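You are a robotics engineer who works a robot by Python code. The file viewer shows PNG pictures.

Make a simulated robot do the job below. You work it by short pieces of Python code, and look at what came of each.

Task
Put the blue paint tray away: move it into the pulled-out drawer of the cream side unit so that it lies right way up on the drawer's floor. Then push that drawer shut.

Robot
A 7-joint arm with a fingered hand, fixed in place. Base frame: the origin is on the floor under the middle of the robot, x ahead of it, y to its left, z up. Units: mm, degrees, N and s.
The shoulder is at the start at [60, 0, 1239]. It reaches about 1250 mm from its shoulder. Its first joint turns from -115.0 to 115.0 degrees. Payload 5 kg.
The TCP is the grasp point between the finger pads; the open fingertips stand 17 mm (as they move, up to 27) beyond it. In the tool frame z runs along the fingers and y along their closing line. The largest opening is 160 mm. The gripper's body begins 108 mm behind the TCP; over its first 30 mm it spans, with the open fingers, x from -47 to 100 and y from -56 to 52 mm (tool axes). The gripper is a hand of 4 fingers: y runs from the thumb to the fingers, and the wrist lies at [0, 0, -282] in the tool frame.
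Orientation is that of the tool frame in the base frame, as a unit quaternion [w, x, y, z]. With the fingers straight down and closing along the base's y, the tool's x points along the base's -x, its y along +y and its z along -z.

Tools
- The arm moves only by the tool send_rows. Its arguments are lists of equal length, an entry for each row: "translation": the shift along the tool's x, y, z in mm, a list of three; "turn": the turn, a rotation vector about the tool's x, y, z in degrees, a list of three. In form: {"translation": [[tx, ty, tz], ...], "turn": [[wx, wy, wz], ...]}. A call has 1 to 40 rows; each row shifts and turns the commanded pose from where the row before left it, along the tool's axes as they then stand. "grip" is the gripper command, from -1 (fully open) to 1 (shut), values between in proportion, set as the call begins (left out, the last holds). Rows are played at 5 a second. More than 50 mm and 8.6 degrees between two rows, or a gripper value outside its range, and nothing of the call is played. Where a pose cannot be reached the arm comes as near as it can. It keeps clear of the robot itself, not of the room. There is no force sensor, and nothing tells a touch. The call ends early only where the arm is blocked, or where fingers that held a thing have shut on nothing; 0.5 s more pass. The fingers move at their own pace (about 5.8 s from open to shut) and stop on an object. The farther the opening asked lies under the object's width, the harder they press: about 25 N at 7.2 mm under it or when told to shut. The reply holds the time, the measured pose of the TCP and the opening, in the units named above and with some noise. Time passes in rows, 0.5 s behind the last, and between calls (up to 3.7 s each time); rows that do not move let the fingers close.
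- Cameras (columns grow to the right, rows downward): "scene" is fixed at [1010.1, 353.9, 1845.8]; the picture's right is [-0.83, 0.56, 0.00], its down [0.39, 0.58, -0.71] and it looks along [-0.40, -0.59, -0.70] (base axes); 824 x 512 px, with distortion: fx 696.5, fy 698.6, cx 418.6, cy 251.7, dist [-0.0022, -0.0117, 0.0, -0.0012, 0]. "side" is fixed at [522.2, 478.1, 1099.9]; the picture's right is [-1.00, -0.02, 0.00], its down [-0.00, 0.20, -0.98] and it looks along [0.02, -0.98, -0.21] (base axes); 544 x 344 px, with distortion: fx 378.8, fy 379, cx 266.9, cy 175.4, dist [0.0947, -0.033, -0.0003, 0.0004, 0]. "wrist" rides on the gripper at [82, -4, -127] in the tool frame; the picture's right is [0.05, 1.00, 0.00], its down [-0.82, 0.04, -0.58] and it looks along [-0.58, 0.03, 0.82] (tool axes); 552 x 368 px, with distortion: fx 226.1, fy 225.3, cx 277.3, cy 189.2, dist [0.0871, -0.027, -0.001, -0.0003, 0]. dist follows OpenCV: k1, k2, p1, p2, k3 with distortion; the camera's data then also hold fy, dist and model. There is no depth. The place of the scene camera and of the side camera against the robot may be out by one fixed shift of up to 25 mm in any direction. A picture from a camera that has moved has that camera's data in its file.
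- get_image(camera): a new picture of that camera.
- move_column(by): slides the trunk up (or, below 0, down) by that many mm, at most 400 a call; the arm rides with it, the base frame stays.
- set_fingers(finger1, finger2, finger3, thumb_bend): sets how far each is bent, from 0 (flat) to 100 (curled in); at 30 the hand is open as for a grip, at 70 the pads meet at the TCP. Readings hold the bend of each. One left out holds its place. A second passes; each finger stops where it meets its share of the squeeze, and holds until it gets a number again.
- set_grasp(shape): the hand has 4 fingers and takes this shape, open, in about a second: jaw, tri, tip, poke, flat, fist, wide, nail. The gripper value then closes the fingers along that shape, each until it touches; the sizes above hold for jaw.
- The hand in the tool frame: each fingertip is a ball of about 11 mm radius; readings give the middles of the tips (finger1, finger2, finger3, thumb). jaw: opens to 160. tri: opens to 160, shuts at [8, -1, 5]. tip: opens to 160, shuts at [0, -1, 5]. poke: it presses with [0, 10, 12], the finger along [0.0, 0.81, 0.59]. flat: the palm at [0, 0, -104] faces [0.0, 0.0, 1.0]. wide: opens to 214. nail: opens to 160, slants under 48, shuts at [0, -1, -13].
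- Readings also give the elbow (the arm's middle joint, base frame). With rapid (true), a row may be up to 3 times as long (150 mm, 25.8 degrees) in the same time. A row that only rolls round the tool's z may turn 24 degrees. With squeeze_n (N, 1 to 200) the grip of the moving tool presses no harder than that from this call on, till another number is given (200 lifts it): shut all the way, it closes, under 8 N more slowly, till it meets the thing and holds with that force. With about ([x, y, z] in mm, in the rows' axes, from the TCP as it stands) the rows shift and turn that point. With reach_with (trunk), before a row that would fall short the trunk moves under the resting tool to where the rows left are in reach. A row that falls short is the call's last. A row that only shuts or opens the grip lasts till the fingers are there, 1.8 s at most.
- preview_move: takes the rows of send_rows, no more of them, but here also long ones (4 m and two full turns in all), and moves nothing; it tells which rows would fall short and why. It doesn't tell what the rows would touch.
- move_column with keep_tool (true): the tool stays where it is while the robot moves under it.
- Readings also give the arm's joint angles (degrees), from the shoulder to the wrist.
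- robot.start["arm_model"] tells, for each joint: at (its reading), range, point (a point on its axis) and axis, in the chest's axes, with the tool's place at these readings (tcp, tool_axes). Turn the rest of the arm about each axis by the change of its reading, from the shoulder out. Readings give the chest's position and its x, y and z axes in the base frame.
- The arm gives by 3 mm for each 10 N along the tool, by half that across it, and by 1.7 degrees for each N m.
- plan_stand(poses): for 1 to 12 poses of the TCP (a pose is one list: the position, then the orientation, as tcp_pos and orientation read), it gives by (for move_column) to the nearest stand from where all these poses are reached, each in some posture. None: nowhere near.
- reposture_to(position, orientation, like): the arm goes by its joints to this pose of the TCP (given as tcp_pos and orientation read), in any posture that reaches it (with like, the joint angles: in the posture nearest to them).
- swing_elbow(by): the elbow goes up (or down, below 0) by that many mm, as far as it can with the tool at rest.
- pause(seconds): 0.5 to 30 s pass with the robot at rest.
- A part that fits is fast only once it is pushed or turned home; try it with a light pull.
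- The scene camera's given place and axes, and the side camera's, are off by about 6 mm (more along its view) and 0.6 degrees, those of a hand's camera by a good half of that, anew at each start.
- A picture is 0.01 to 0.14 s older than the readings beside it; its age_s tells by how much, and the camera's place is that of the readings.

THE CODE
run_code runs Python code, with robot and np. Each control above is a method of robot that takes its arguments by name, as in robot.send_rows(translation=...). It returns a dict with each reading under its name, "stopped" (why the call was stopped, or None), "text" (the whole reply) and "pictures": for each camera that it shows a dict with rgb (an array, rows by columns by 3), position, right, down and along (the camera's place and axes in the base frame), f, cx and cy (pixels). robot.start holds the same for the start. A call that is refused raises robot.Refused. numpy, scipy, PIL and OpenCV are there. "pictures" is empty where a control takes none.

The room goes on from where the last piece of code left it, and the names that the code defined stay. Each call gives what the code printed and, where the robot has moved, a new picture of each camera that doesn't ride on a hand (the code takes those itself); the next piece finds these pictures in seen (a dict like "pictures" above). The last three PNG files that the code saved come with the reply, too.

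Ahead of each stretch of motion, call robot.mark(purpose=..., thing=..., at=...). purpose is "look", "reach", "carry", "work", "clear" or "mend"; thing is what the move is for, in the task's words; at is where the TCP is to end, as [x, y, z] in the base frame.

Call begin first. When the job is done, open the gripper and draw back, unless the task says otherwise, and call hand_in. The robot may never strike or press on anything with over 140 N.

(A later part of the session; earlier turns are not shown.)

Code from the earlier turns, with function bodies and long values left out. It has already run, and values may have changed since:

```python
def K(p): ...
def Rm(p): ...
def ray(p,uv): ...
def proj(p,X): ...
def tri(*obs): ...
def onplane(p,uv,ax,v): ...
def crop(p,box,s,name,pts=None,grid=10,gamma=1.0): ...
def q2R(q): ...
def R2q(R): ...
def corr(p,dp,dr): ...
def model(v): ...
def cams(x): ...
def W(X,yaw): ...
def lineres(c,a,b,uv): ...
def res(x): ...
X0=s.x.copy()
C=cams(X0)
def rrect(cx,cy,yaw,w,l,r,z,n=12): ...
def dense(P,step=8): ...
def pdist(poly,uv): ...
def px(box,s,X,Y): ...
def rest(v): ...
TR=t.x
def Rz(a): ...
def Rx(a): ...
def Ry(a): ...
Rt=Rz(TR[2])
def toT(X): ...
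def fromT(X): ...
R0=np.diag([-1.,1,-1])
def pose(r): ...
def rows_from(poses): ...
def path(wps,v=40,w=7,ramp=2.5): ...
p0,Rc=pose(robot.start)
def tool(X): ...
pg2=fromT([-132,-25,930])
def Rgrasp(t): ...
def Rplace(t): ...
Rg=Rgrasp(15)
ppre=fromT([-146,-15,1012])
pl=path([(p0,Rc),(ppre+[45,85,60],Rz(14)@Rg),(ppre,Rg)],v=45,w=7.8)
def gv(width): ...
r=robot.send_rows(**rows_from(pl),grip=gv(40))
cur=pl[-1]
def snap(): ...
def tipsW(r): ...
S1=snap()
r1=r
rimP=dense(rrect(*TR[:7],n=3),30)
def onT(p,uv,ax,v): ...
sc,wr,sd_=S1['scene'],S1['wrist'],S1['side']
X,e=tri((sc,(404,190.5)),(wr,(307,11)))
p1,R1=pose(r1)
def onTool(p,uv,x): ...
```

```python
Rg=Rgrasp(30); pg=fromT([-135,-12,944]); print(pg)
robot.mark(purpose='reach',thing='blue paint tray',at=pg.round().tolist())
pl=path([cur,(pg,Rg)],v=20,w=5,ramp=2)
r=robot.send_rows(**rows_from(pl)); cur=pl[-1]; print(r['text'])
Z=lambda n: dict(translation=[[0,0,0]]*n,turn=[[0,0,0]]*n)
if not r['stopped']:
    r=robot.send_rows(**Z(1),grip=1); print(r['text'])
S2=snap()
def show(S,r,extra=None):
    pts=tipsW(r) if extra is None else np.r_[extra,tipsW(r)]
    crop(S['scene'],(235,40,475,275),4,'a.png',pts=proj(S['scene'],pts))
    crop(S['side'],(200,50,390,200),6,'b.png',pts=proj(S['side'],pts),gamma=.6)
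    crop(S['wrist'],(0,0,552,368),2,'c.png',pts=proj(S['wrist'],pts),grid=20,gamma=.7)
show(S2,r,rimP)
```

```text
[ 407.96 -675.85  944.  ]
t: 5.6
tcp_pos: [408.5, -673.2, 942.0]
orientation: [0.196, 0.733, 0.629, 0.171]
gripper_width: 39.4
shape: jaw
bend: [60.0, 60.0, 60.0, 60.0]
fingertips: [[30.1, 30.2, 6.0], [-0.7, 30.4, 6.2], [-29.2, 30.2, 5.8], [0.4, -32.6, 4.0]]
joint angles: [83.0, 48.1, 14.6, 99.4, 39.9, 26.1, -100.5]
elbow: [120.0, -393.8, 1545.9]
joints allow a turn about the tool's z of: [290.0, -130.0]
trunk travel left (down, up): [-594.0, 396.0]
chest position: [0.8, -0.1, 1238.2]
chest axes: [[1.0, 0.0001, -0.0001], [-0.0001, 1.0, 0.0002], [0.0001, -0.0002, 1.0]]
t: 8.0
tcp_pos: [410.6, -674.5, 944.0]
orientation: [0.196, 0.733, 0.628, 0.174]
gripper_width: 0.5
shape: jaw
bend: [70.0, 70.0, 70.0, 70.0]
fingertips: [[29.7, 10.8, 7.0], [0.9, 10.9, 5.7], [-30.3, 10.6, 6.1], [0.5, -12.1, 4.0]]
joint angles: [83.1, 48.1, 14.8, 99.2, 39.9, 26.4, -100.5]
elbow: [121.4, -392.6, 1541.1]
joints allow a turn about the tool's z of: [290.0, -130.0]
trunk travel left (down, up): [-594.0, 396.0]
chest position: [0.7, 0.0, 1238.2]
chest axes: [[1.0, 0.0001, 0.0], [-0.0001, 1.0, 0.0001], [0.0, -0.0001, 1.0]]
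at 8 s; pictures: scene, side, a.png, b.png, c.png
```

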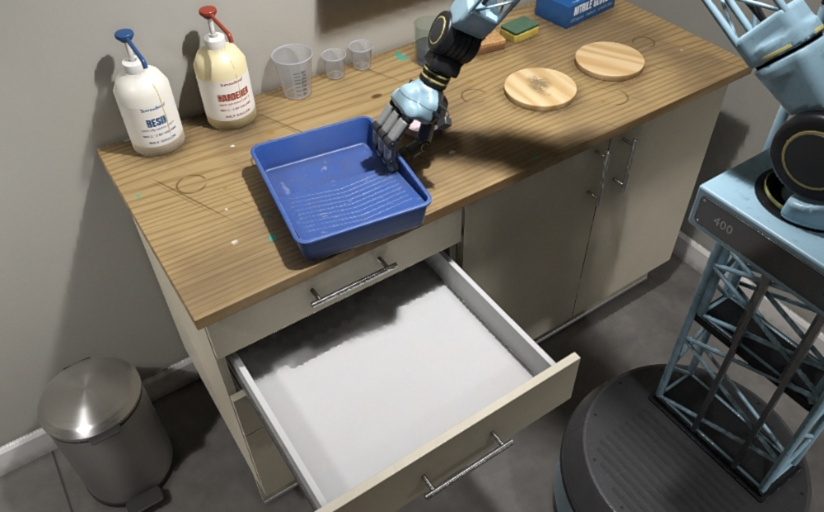

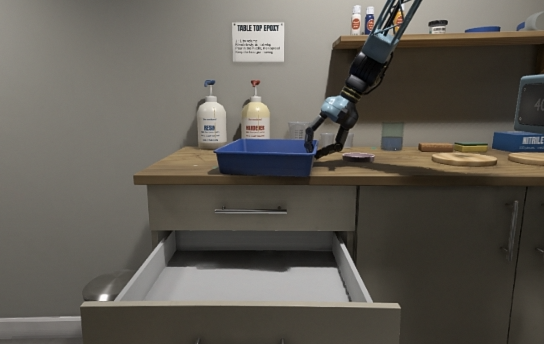

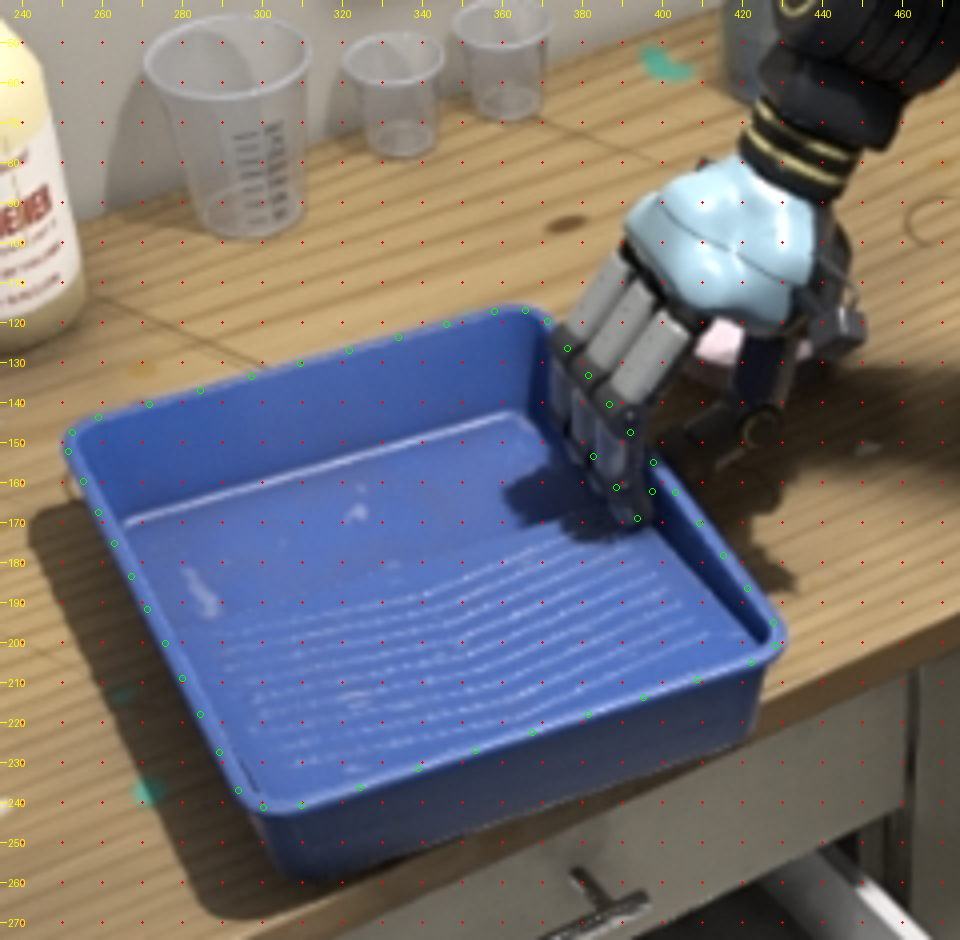

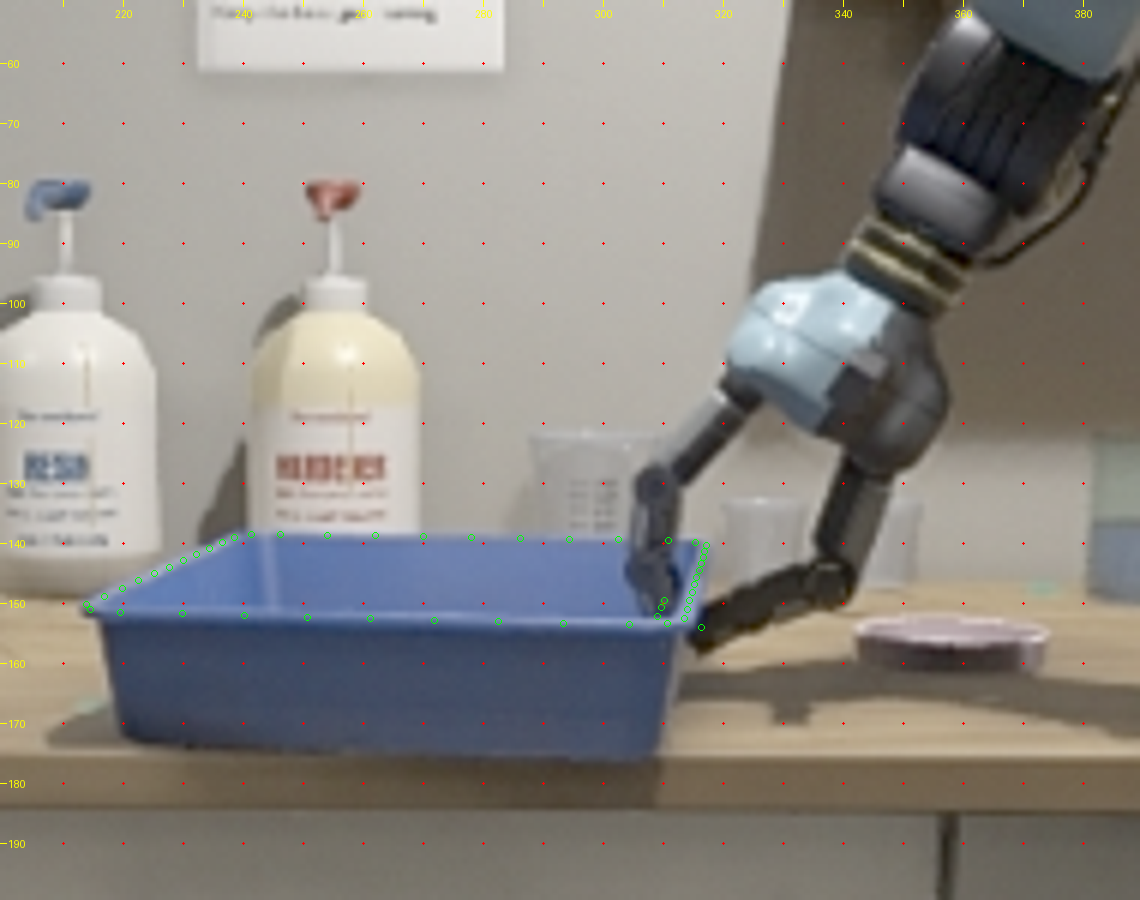

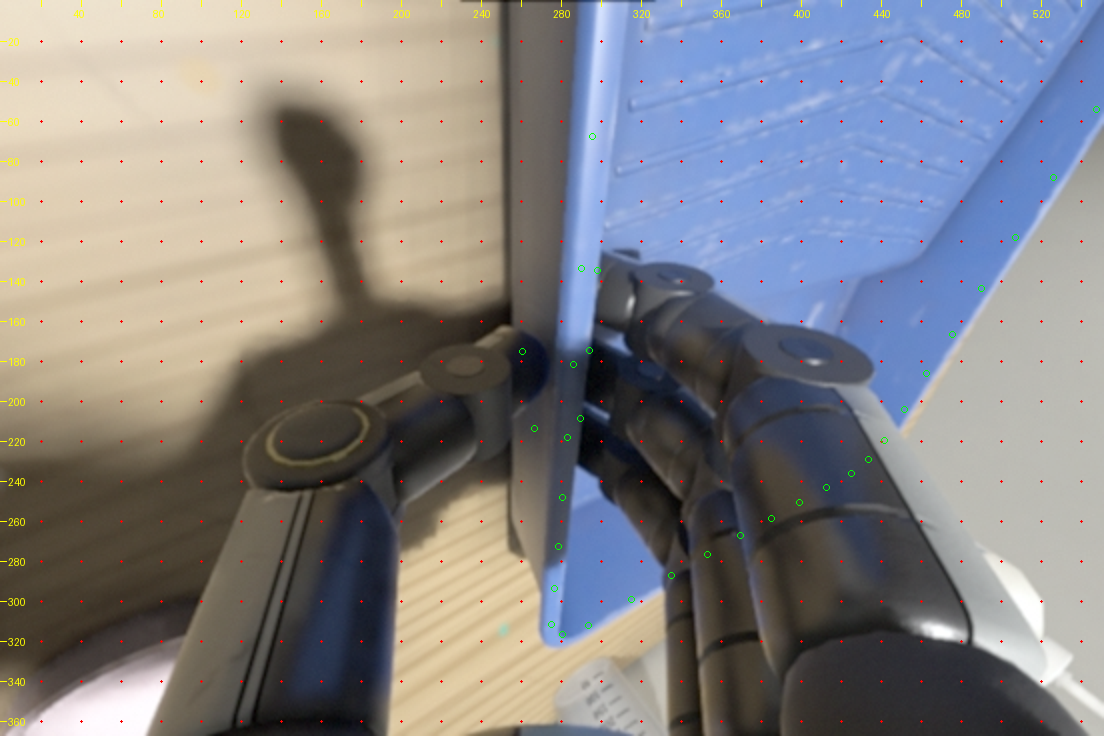

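```python
robot.mark(purpose='carry',thing='blue paint tray',at=[590,-320,660])
pl=path([cur,(cur[0]+[2,8,60],cur[1])],v=15,w=5,ramp=2)
r=robot.send_rows(**rows_from(pl)); cur=pl[-1]; print(r['text'])
S3=snap(); r3=r
show(S3,r,rimP+[2,8,60])
```

```text
t: 9.9
tcp_pos: [410.4, -667.7, 1000.5]
orientation: [0.194, 0.733, 0.629, 0.169]
gripper_width: 0.0
shape: jaw
bend: [69.0, 70.0, 70.0, 70.0]
fingertips: [[29.7, 10.8, 7.0], [-0.4, 11.7, 6.6], [-30.6, 9.7, 6.2], [-0.3, -11.3, 3.1]]
joint angles: [81.4, 42.2, 13.0, 100.7, 38.1, 29.9, -96.1]
elbow: [125.8, -359.5, 1576.0]
joints allow a turn about the tool's z of: [290.0, -120.0]
trunk travel left (down, up): [-594.0, 396.0]
chest position: [0.9, -0.3, 1238.2]
chest axes: [[1.0, 0.0, -0.0001], [0.0, 1.0, 0.0004], [0.0001, -0.0004, 1.0]]
at 10 s; pictures: scene, side, a.png, b.png, c.png
```

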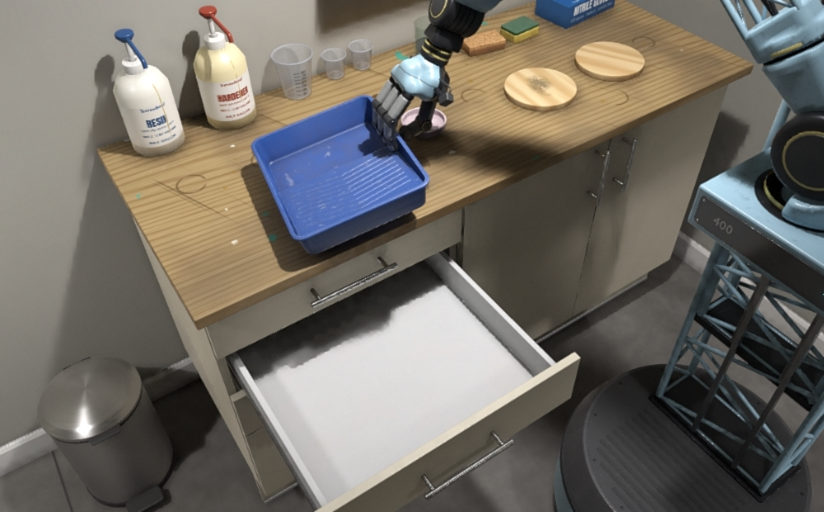

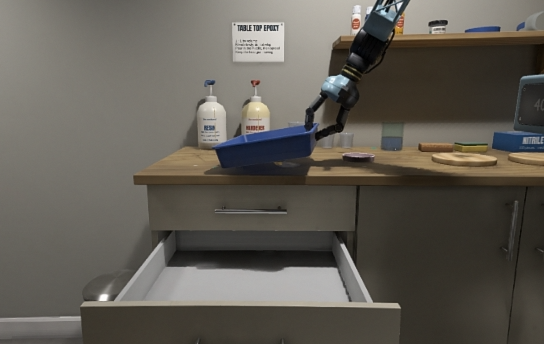

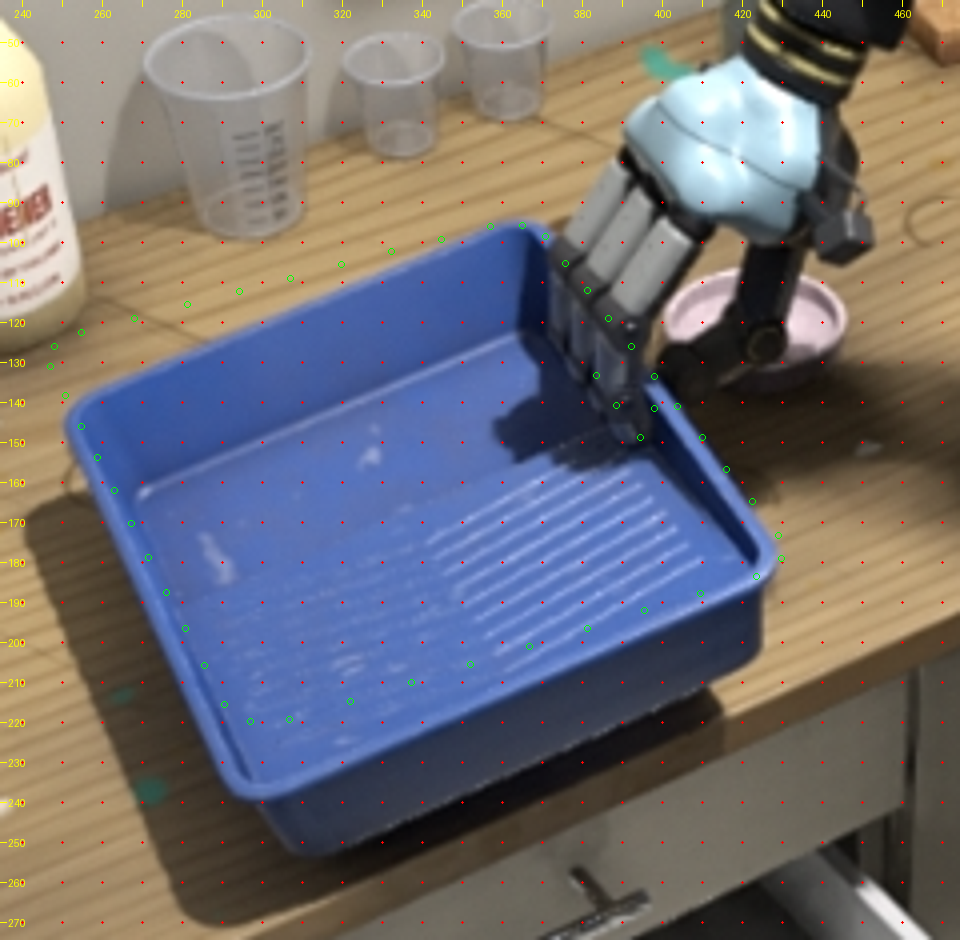

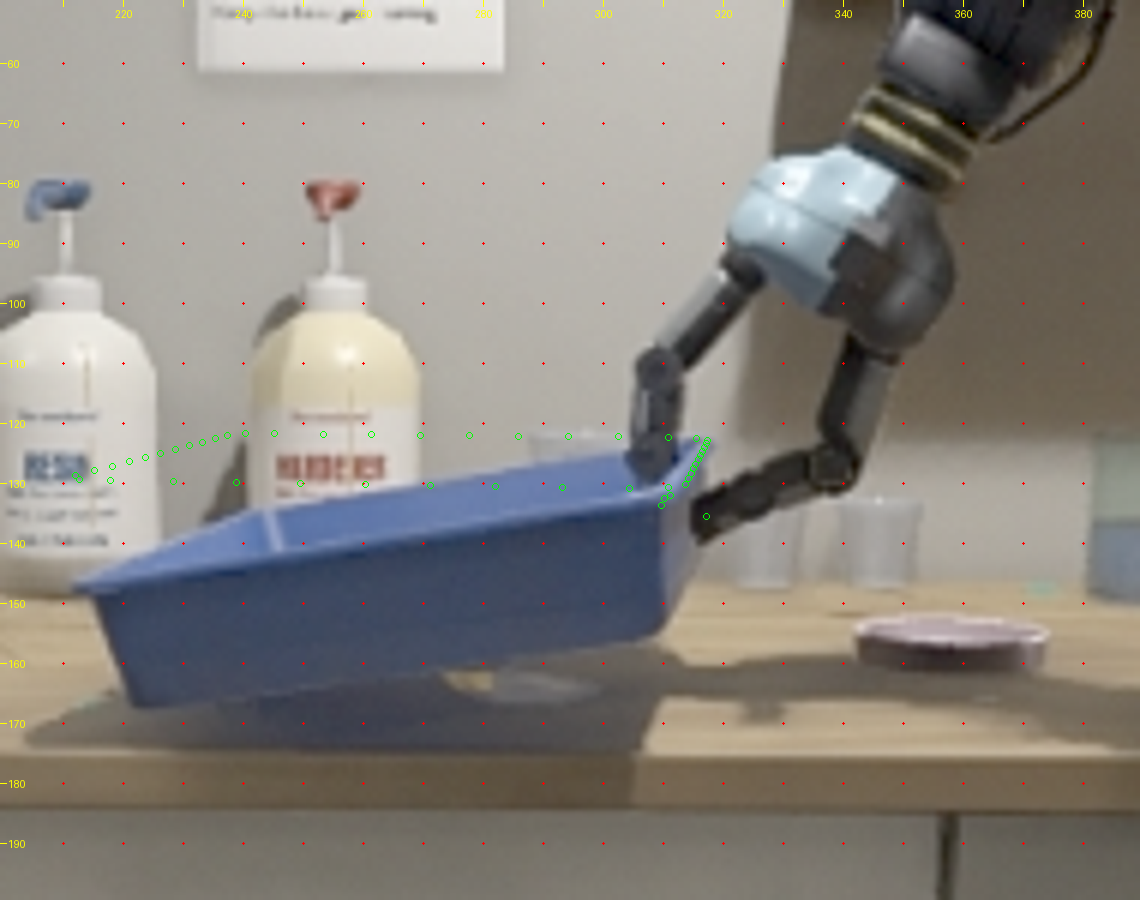

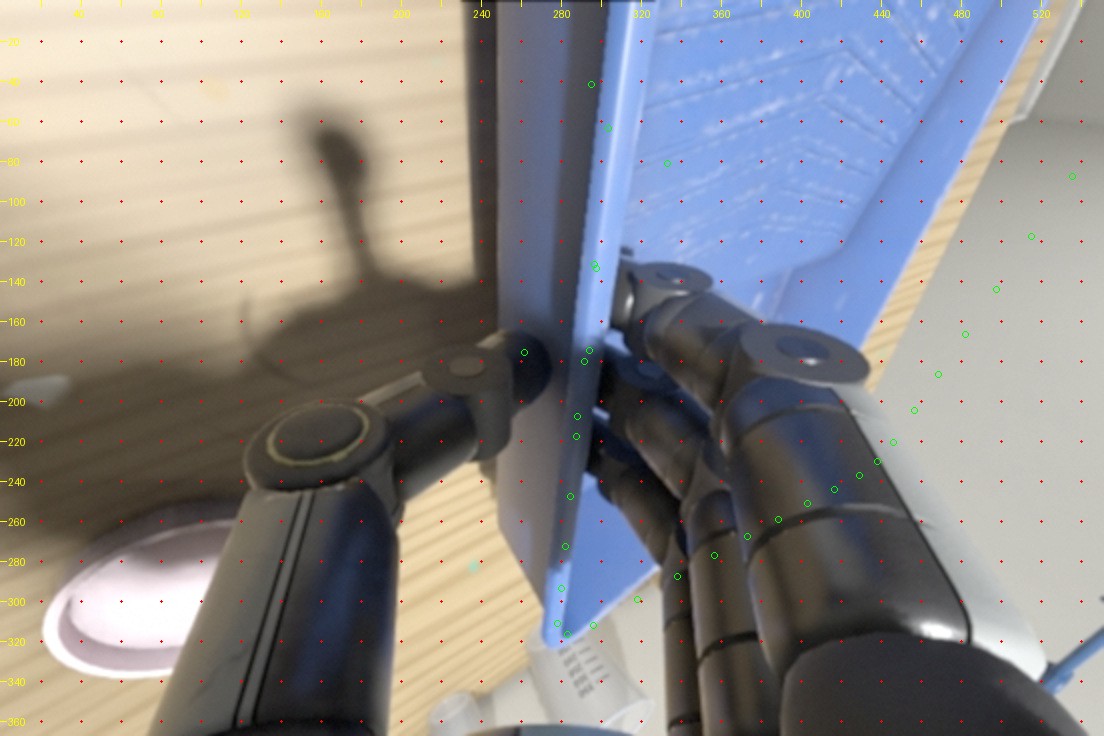

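```python
def tray_in_tool(droop):
    top=rrect(0,0,0,285,347,26,963,n=4); bo=rrect(0,0,0,254,316,20,895,n=4)
    P=np.r_[dense(top,30),dense(bo,30)]-[-135,-12,944]
    P=P@Ry(droop).T@Rt.T
    return P@Rgrasp(30)
boxes=dict(counter=([-630,-1157,869],[922,-535,895]),topdrawer=([299,-700,723],[900,-574,869]),handle=([498,-575,787],[701,-529,799]),
 front=([299,-188,575],[900,-170,719]),fwall=([331,-200,600],[870,-188,691]),side0=([331,-700,600],[344,-188,691]),side1=([858,-700,600],[870,-188,691]),
 back=([331,-704,600],[870,-692,691]),floor=([331,-700,590],[870,-188,611]),bottles=([380,-1150,895],[870,-1030,1190]),dish=([185,-857,895],[296,-745,915]))
def clear(poses,Ptool):
    out={}
    for k,(lo,hi) in boxes.items():
        m=[]
        for p,R in poses:
            X=p+Ptool@R.T; d=np.maximum(np.array(lo)-X,X-np.array(hi))
            m.append((np.linalg.norm(np.maximum(d,0),axis=1)+np.minimum(d.max(1),0)).min())
        out[k]=(round(float(min(m))),int(np.argmin(m)))
    return out
Rp=Rplace(30)
plc=path([cur,(np.array([425,-630,1048.]),Rz(-4)@Rg),(np.array([520,-400,1055.]),Rz(-50)@Rg),(np.array([583,-235,1040.]),Rz(2)@Rp),(np.array([588,-210,1005.]),Rp)],v=32,w=6,ramp=3)
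print(len(plc),robot.preview_move(**rows_from(plc))['text'])
for d in (10,15): print(d,clear(plc[3:],tray_in_tool(d)))
p3,R3=pose(r3)
show(S3,r3,p3+tray_in_tool(10)@R3.T)
```

```text
21 every row is in reach
fingertips at the last pose, as now bent (base frame): [[618.0, -222.0, 1004.0], [588.0, -222.0, 1004.0], [558.0, -220.0, 1004.0], [588.0, -201.0, 996.0]]
10 {'counter': (53, 0), 'topdrawer': (79, 0), 'handle': (132, 17), 'front': (236, 17), 'fwall': (262, 17), 'side0': (244, 17), 'side1': (245, 17), 'back': (257, 0), 'floor': (300, 17), 'bottles': (181, 0), 'dish': (126, 0)}
15 {'counter': (32, 0), 'topdrawer': (58, 0), 'handle': (120, 17), 'front': (233, 17), 'fwall': (257, 17), 'side0': (225, 17), 'side1': (226, 17), 'back': (236, 0), 'floor': (279, 17), 'bottles': (182, 0), 'dish': (123, 0)}
at 10 s; pictures: scene, side, a.png, b.png, c.png
```

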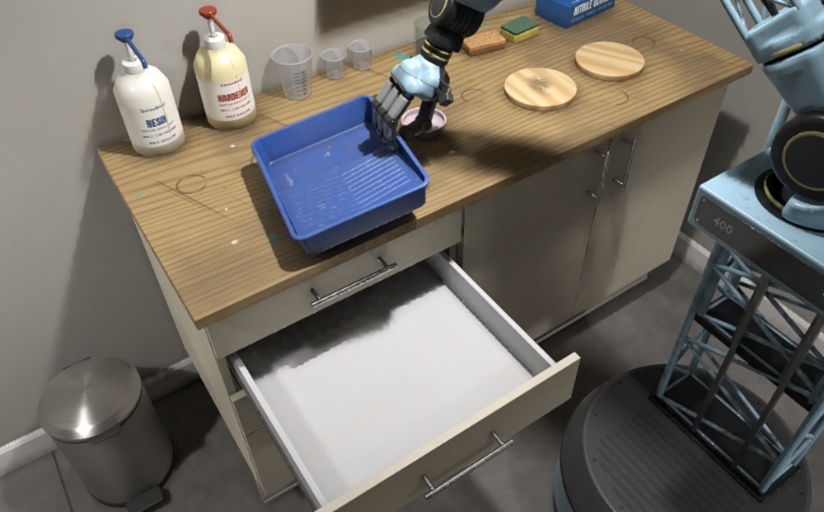

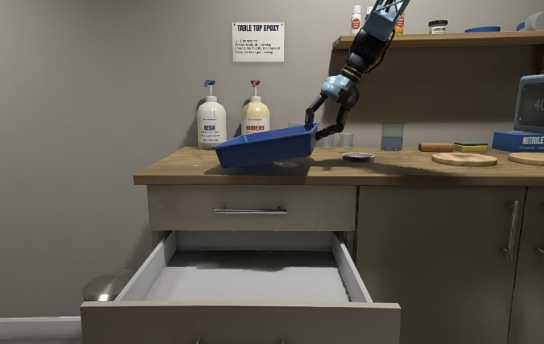

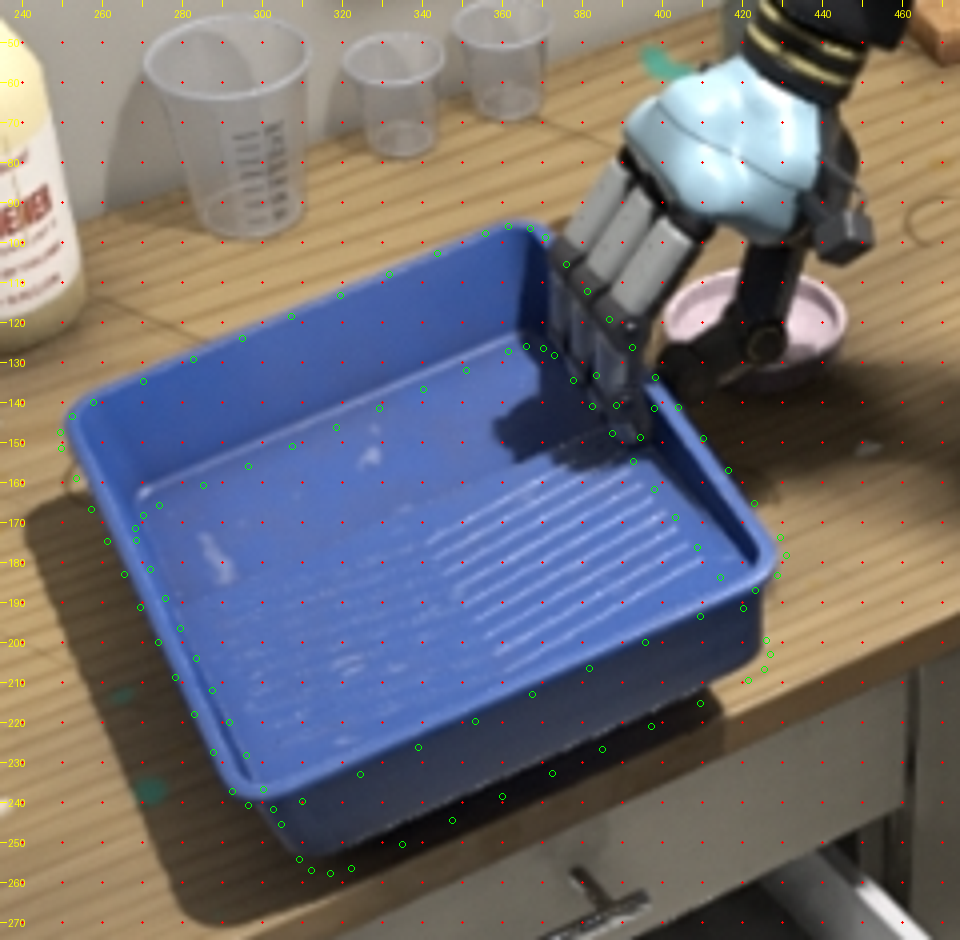

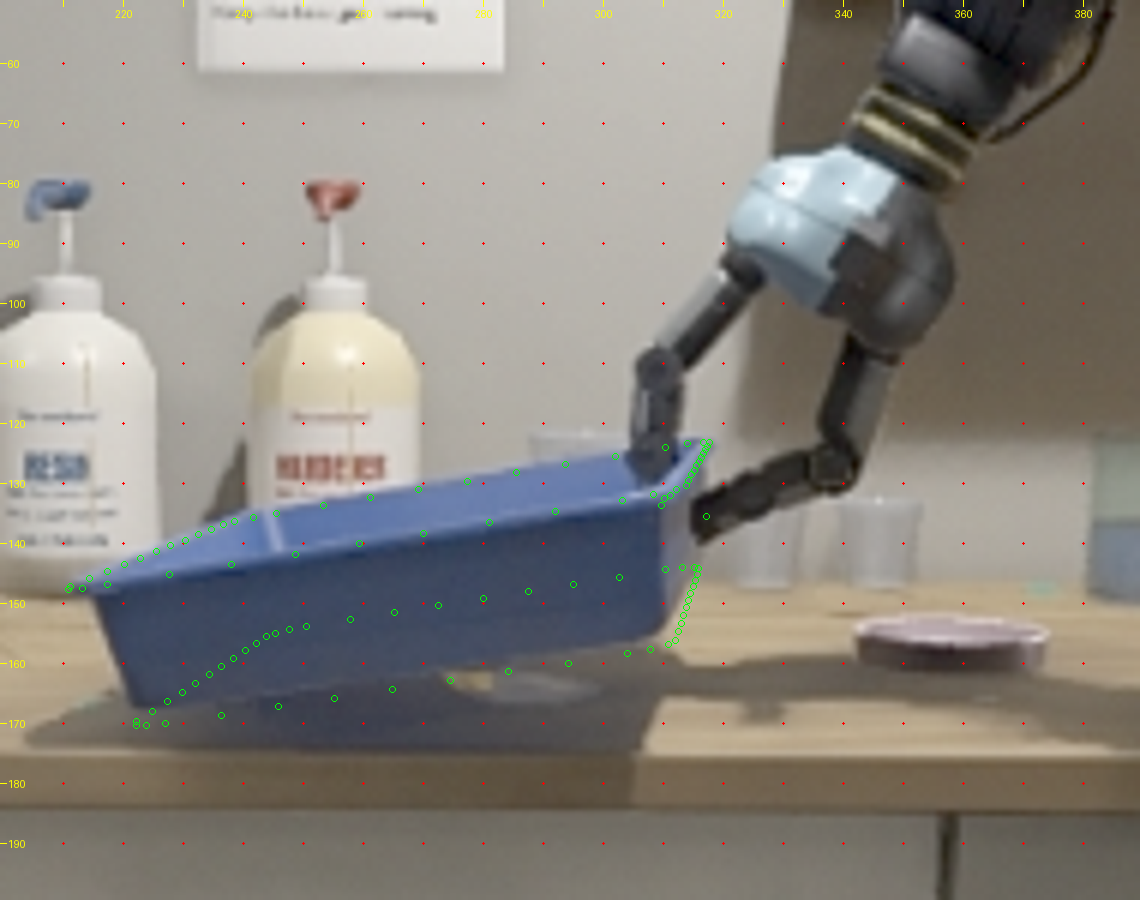

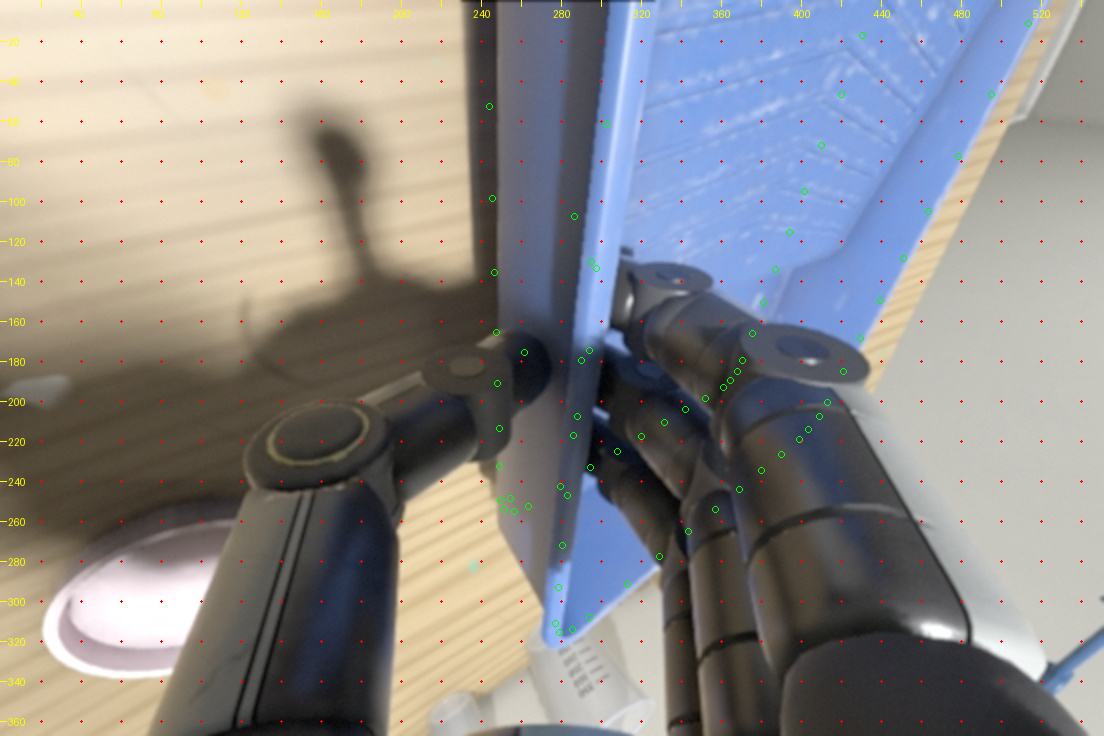

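```python
r=robot.send_rows(**rows_from(plc)); cur=plc[-1]; print(r['text'])
S4=snap(); r4=r
p4,R4=pose(r4)
def show2(S,r,extra=None):
    pts=tipsW(r) if extra is None else np.r_[extra,tipsW(r)]
    crop(S['scene'],(200,130,620,512),3,'a.png',pts=proj(S['scene'],pts),grid=20)
    crop(S['side'],(70,80,420,344),4,'b.png',pts=proj(S['side'],pts),gamma=.6,grid=20)
    crop(S['wrist'],(0,0,552,368),2,'c.png',pts=proj(S['wrist'],pts),grid=20,gamma=.8)
show2(S4,r4,p4+tray_in_tool(10)@R4.T)
```

```text
t: 14.3
tcp_pos: [587.2, -209.3, 1003.3]
orientation: [0.258, 0.966, 0.001, 0.003]
gripper_width: 0.0
shape: jaw
bend: [69.0, 70.0, 71.0, 70.0]
fingertips: [[29.7, 10.8, 7.0], [0.2, 9.7, 6.0], [-29.9, 9.2, 6.6], [-0.3, -11.3, 3.1]]
joint angles: [24.0, 32.4, 19.6, 123.6, 112.7, -44.1, -39.8]
elbow: [339.1, -108.1, 1636.5]
joints allow a turn about the tool's z of: [250.0, -140.0]
trunk travel left (down, up): [-594.0, 396.0]
chest position: [0.7, 1.2, 1239.4]
chest axes: [[1.0, 0.0, 0.0], [0.0, 1.0, 0.0], [0.0, 0.0, 1.0]]
at 14 s; pictures: scene, side, a.png, b.png, c.png
```

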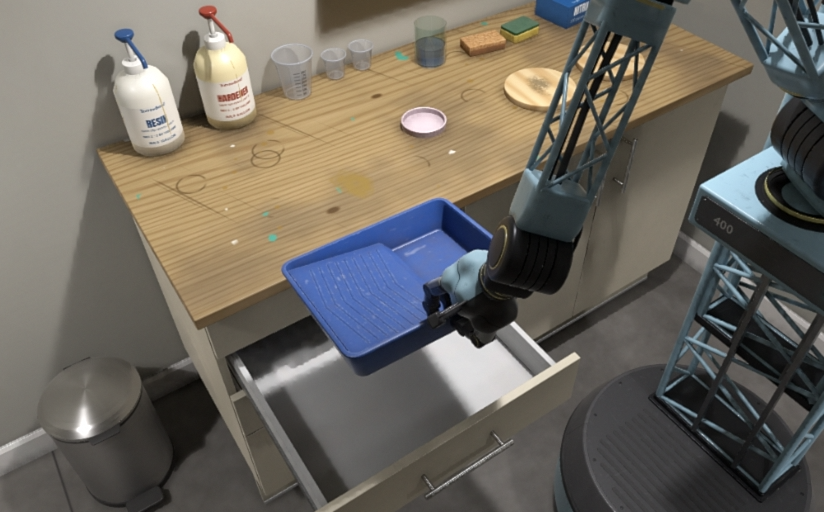

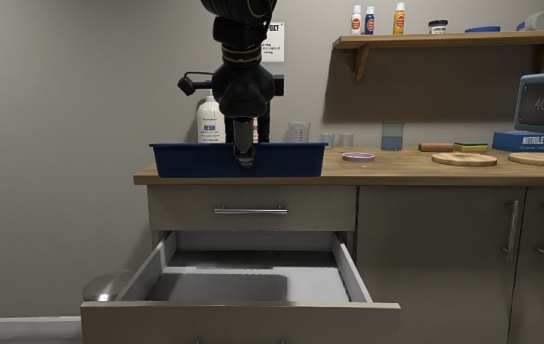

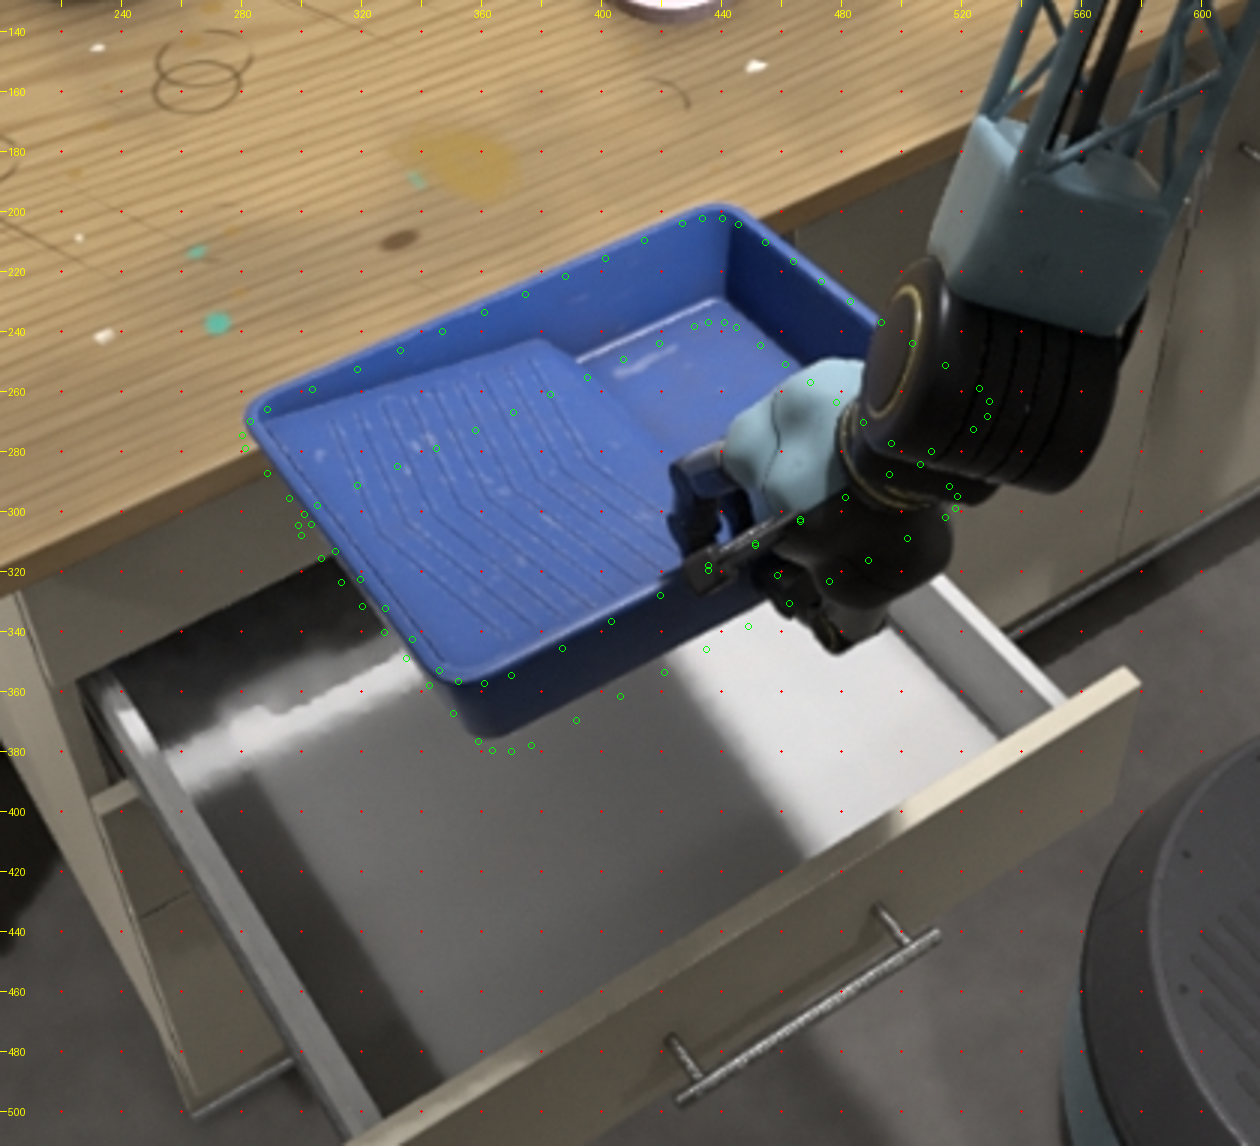

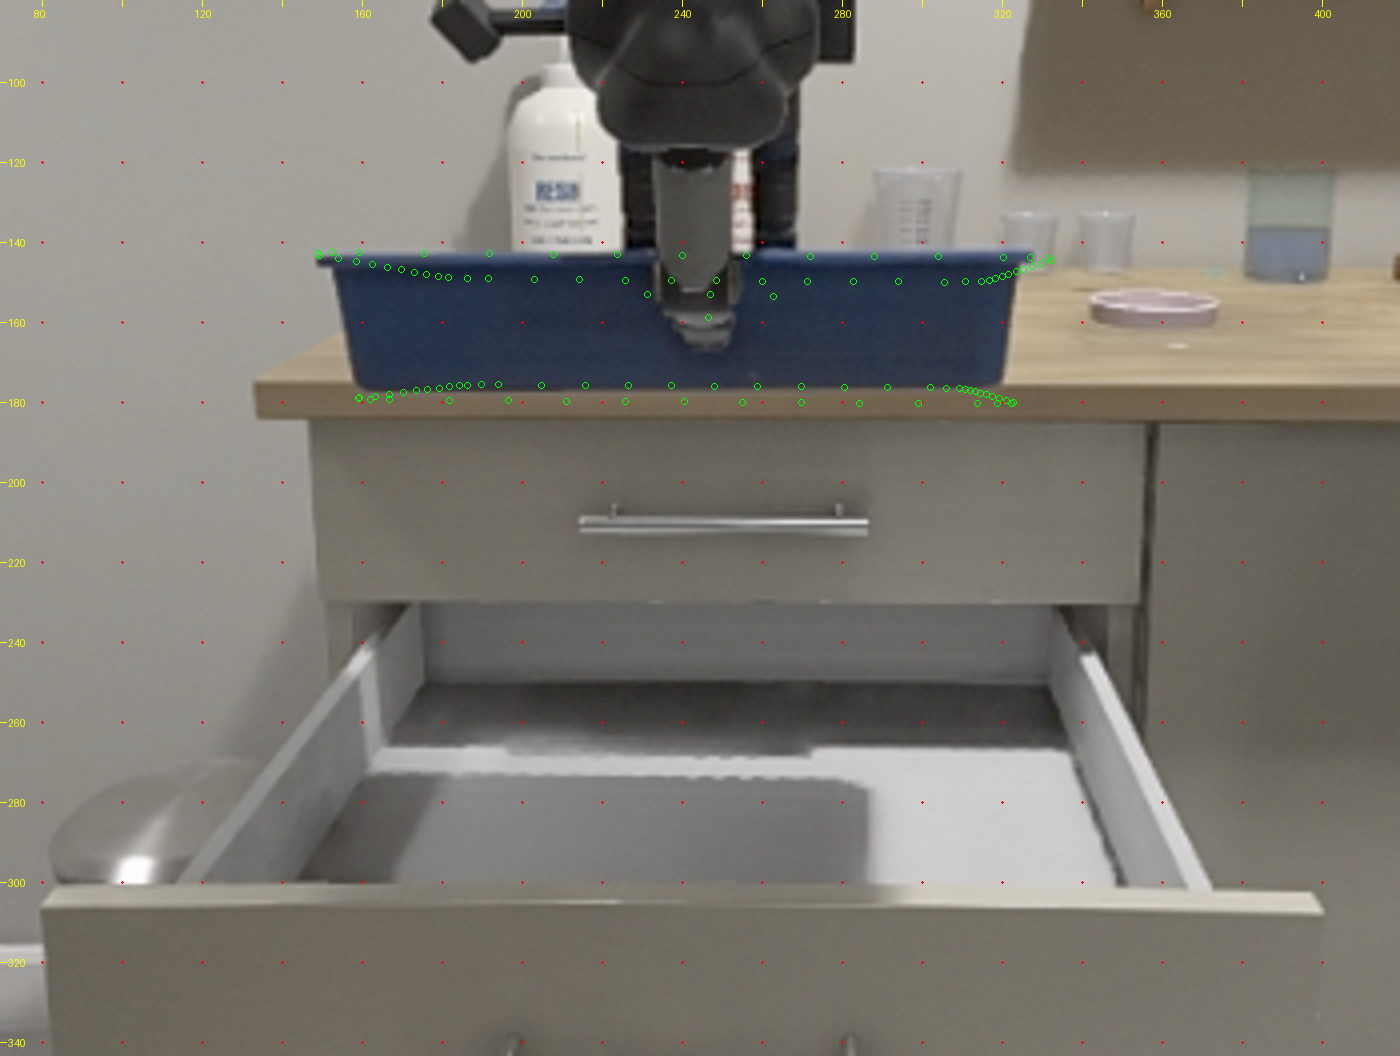

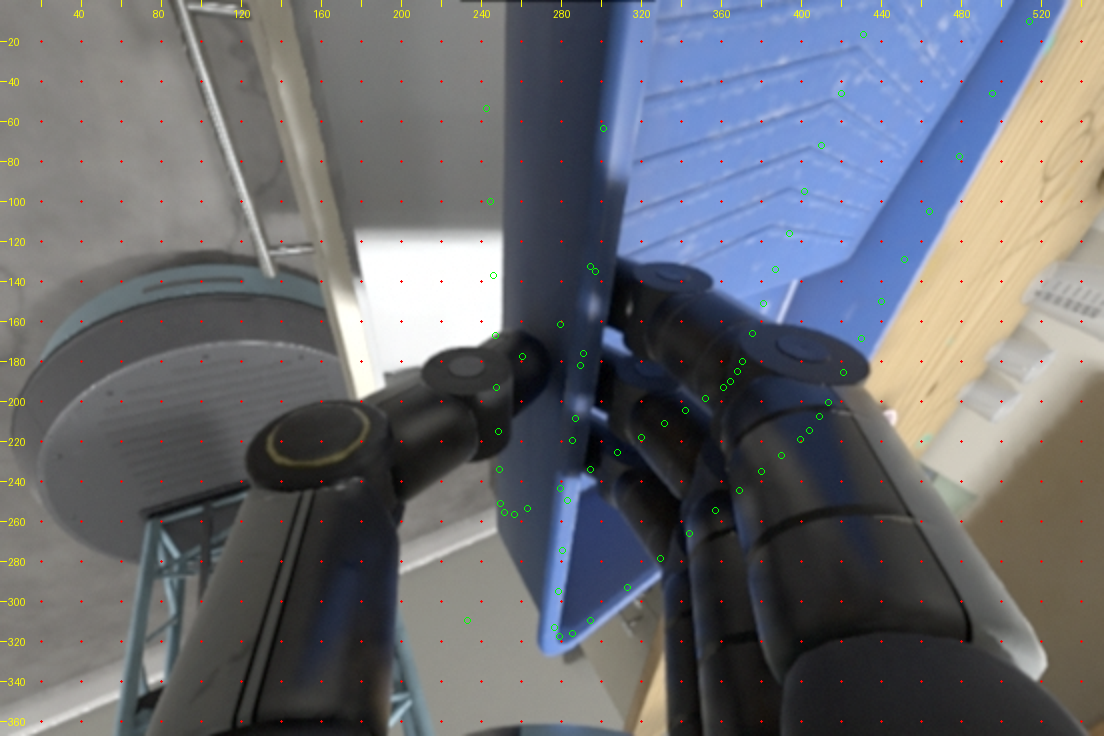

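```python
for z in (603,611,619):
    print(z,[onplane(S4['scene'],u,2,z)[:2] for u in [(426.5,350),(468,410)]],[onplane(S4['side'],u,2,z)[:2] for u in [(286.5,282),(286.7,299)]],[onplane(S4['wrist'],u,2,z)[:2] for u in [(185,114),(245,114.5)]])
hp=np.array([(86,12),(72,1),(106,70),(96,40),(135,110),(128,88),(145,180),(188,220),(12,-25),(40,-14)],float)
hand=np.array([[x,o,u] for o,u in hp for x in (-15,15)])@Rp
pld=path([cur,(np.array([588,-216,835.]),Rp),(np.array([588,-262,762.]),Rp),(np.array([588,-325,706.]),Rp),(np.array([588,-326,690.]),Rp),(np.array([588,-319,662.]),Rp)],v=24,w=6,ramp=3.5)
print(len(pld),robot.preview_move(**rows_from(pld))['text'])
fine=[(a[0]+(b[0]-a[0])*f,a[1]) for a,b in zip(pld[:-1],pld[1:]) for f in (0,.25,.5,.75)]
for d in (6,8,10): print(d,clear(fine,tray_in_tool(d)))
print('hand',clear(fine,hand))
print(np.array([p for p,_ in pld]))
```

```text
603 [array([ 492.1, -433.3]), array([ 508.4, -256.8])] [array([ 498.7, -488.8]), array([ 501.8, -399.2])] [array([ 513.3, -222.8]), array([ 499.5, -355.8])]
611 [array([ 495.5, -428.2]), array([ 511.8, -252.9])] [array([ 499.4, -473.2]), array([ 502.4, -385.1])] [array([ 515.7, -221.5]), array([ 502.2, -352.4])]
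619 [array([ 499. , -423.1]), array([ 515.1, -248.9])] [array([ 500.1, -457.7]), array([ 503., -371.])] [array([ 518.2, -220.3]), array([ 504.9, -349.1])]
21 every row is in reach
fingertips at the last pose, as now bent (base frame): [[618.0, -330.0, 661.0], [588.0, -329.0, 661.0], [558.0, -328.0, 661.0], [588.0, -309.0, 653.0]]
6 {'counter': (44, 29), 'topdrawer': (-1, 59), 'handle': (14, 45), 'front': (56, 43), 'fwall': (63, 47), 'side0': (83, 67), 'side1': (85, 67), 'back': (88, 68), 'floor': (-10, 72), 'bottles': (470, 64), 'dish': (279, 60)}
8 {'counter': (45, 27), 'topdrawer': (6, 58), 'handle': (21, 43), 'front': (54, 43), 'fwall': (62, 47), 'side0': (83, 66), 'side1': (85, 66), 'back': (89, 68), 'floor': (-10, 70), 'bottles': (475, 64), 'dish': (286, 60)}
10 {'counter': (46, 25), 'topdrawer': (14, 57), 'handle': (27, 42), 'front': (53, 43), 'fwall': (61, 47), 'side0': (83, 64), 'side1': (85, 64), 'back': (89, 68), 'floor': (-10, 73), 'bottles': (480, 64), 'dish': (292, 60)}
hand {'counter': (288, 64), 'topdrawer': (266, 65), 'handle': (240, 64), 'front': (29, 79), 'fwall': (26, 79), 'side0': (229, 64), 'side1': (255, 64), 'back': (378, 68), 'floor': (27, 79), 'bottles': (749, 64), 'dish': (555, 64)}
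[[ 588.   -210.   1005.  ]
 [ 588.   -210.   1001.65]
 [ 588.   -210.03  991.58]
 [ 588.   -210.15  974.81]
 [ 588.   -210.5   951.33]
 [ 588.   -211.06  927.86]
 [ 588.   -211.88  904.39]
 [ 588.   -212.96  880.93]
 [ 588.   -214.35  857.49]
 [ 588.   -216.08  834.07]
 [ 588.   -223.4   811.91]
 [ 588.   -236.36  792.37]
 [ 588.   -251.39  774.33]
 [ 588.   -267.01  756.82]
 [ 588.   -286.02  743.09]
 [ 588.   -305.81  730.46]
 [ 588.   -322.36  714.07]
 [ 588.   -325.99  691.1 ]
 [ 588.   -323.72  674.55]
 [ 588.   -320.35  665.07]
 [ 588.   -319.    662.  ]]
at 14 s; pictures: scene, side
```

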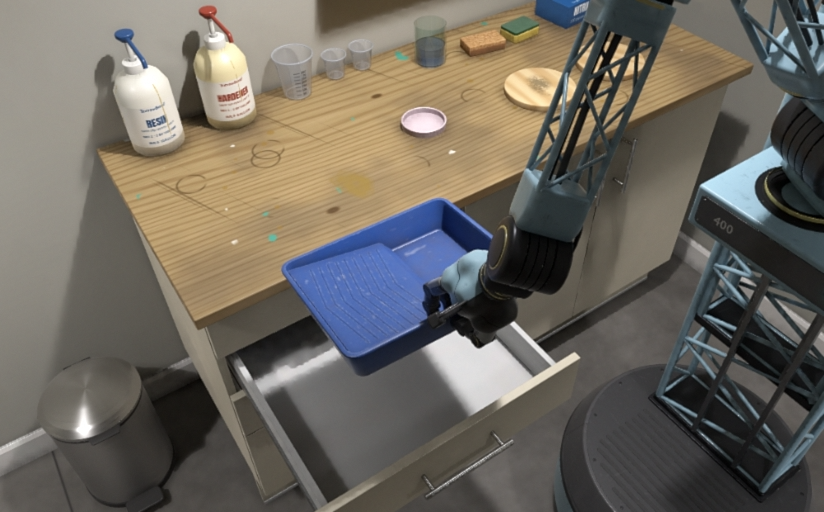

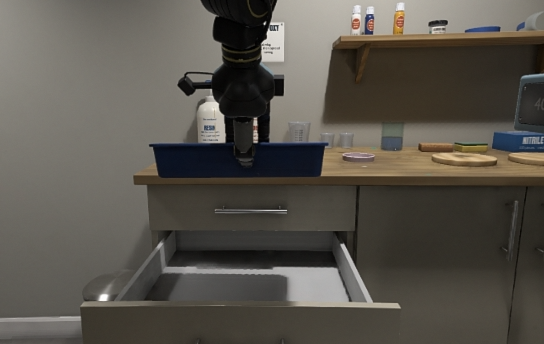

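```python
Rq=Rz(2)@Rp
A=lambda *a: np.array(a,float)
pld=path([cur,(A(588,-209,812),Rq),(A(588,-248,748),Rq),(A(588,-278,718),Rq),(A(588,-316,697),Rq),(A(588,-326,683),Rq),(A(588,-321,662),Rq)],v=22,w=6,ramp=4)
print(len(pld),robot.preview_move(**rows_from(pld))['text'])
fine=[(a[0]+(b[0]-a[0])*f,a[1]) for a,b in zip(pld[:-1],pld[1:]) for f in (0,.25,.5,.75)]
for d in (6,8,10): print(d,clear(fine,tray_in_tool(d)@Rp.T@Rz(-2).T@Rp))
print('hand',clear(fine,hand))
```

```text
23 every row is in reach
fingertips at the last pose, as now bent (base frame): [[619.0, -331.0, 661.0], [589.0, -331.0, 661.0], [559.0, -331.0, 661.0], [588.0, -311.0, 653.0]]
6 {'counter': (46, 26), 'topdrawer': (22, 66), 'handle': (33, 50), 'front': (37, 48), 'fwall': (44, 52), 'side0': (82, 73), 'side1': (85, 73), 'back': (89, 76), 'floor': (-10, 79), 'bottles': (480, 76), 'dish': (296, 72)}
8 {'counter': (46, 23), 'topdrawer': (30, 65), 'handle': (39, 47), 'front': (35, 48), 'fwall': (42, 52), 'side0': (82, 70), 'side1': (85, 70), 'back': (89, 76), 'floor': (-10, 78), 'bottles': (485, 76), 'dish': (299, 21)}
10 {'counter': (46, 23), 'topdrawer': (39, 63), 'handle': (43, 42), 'front': (34, 48), 'fwall': (41, 53), 'side0': (82, 70), 'side1': (84, 74), 'back': (90, 76), 'floor': (-10, 80), 'bottles': (490, 76), 'dish': (299, 20)}
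hand {'counter': (304, 75), 'topdrawer': (267, 76), 'handle': (249, 76), 'front': (12, 63), 'fwall': (27, 87), 'side0': (226, 87), 'side1': (255, 66), 'back': (378, 76), 'floor': (27, 87), 'bottles': (753, 76), 'dish': (563, 76)}
at 14 s; pictures: scene, side
```

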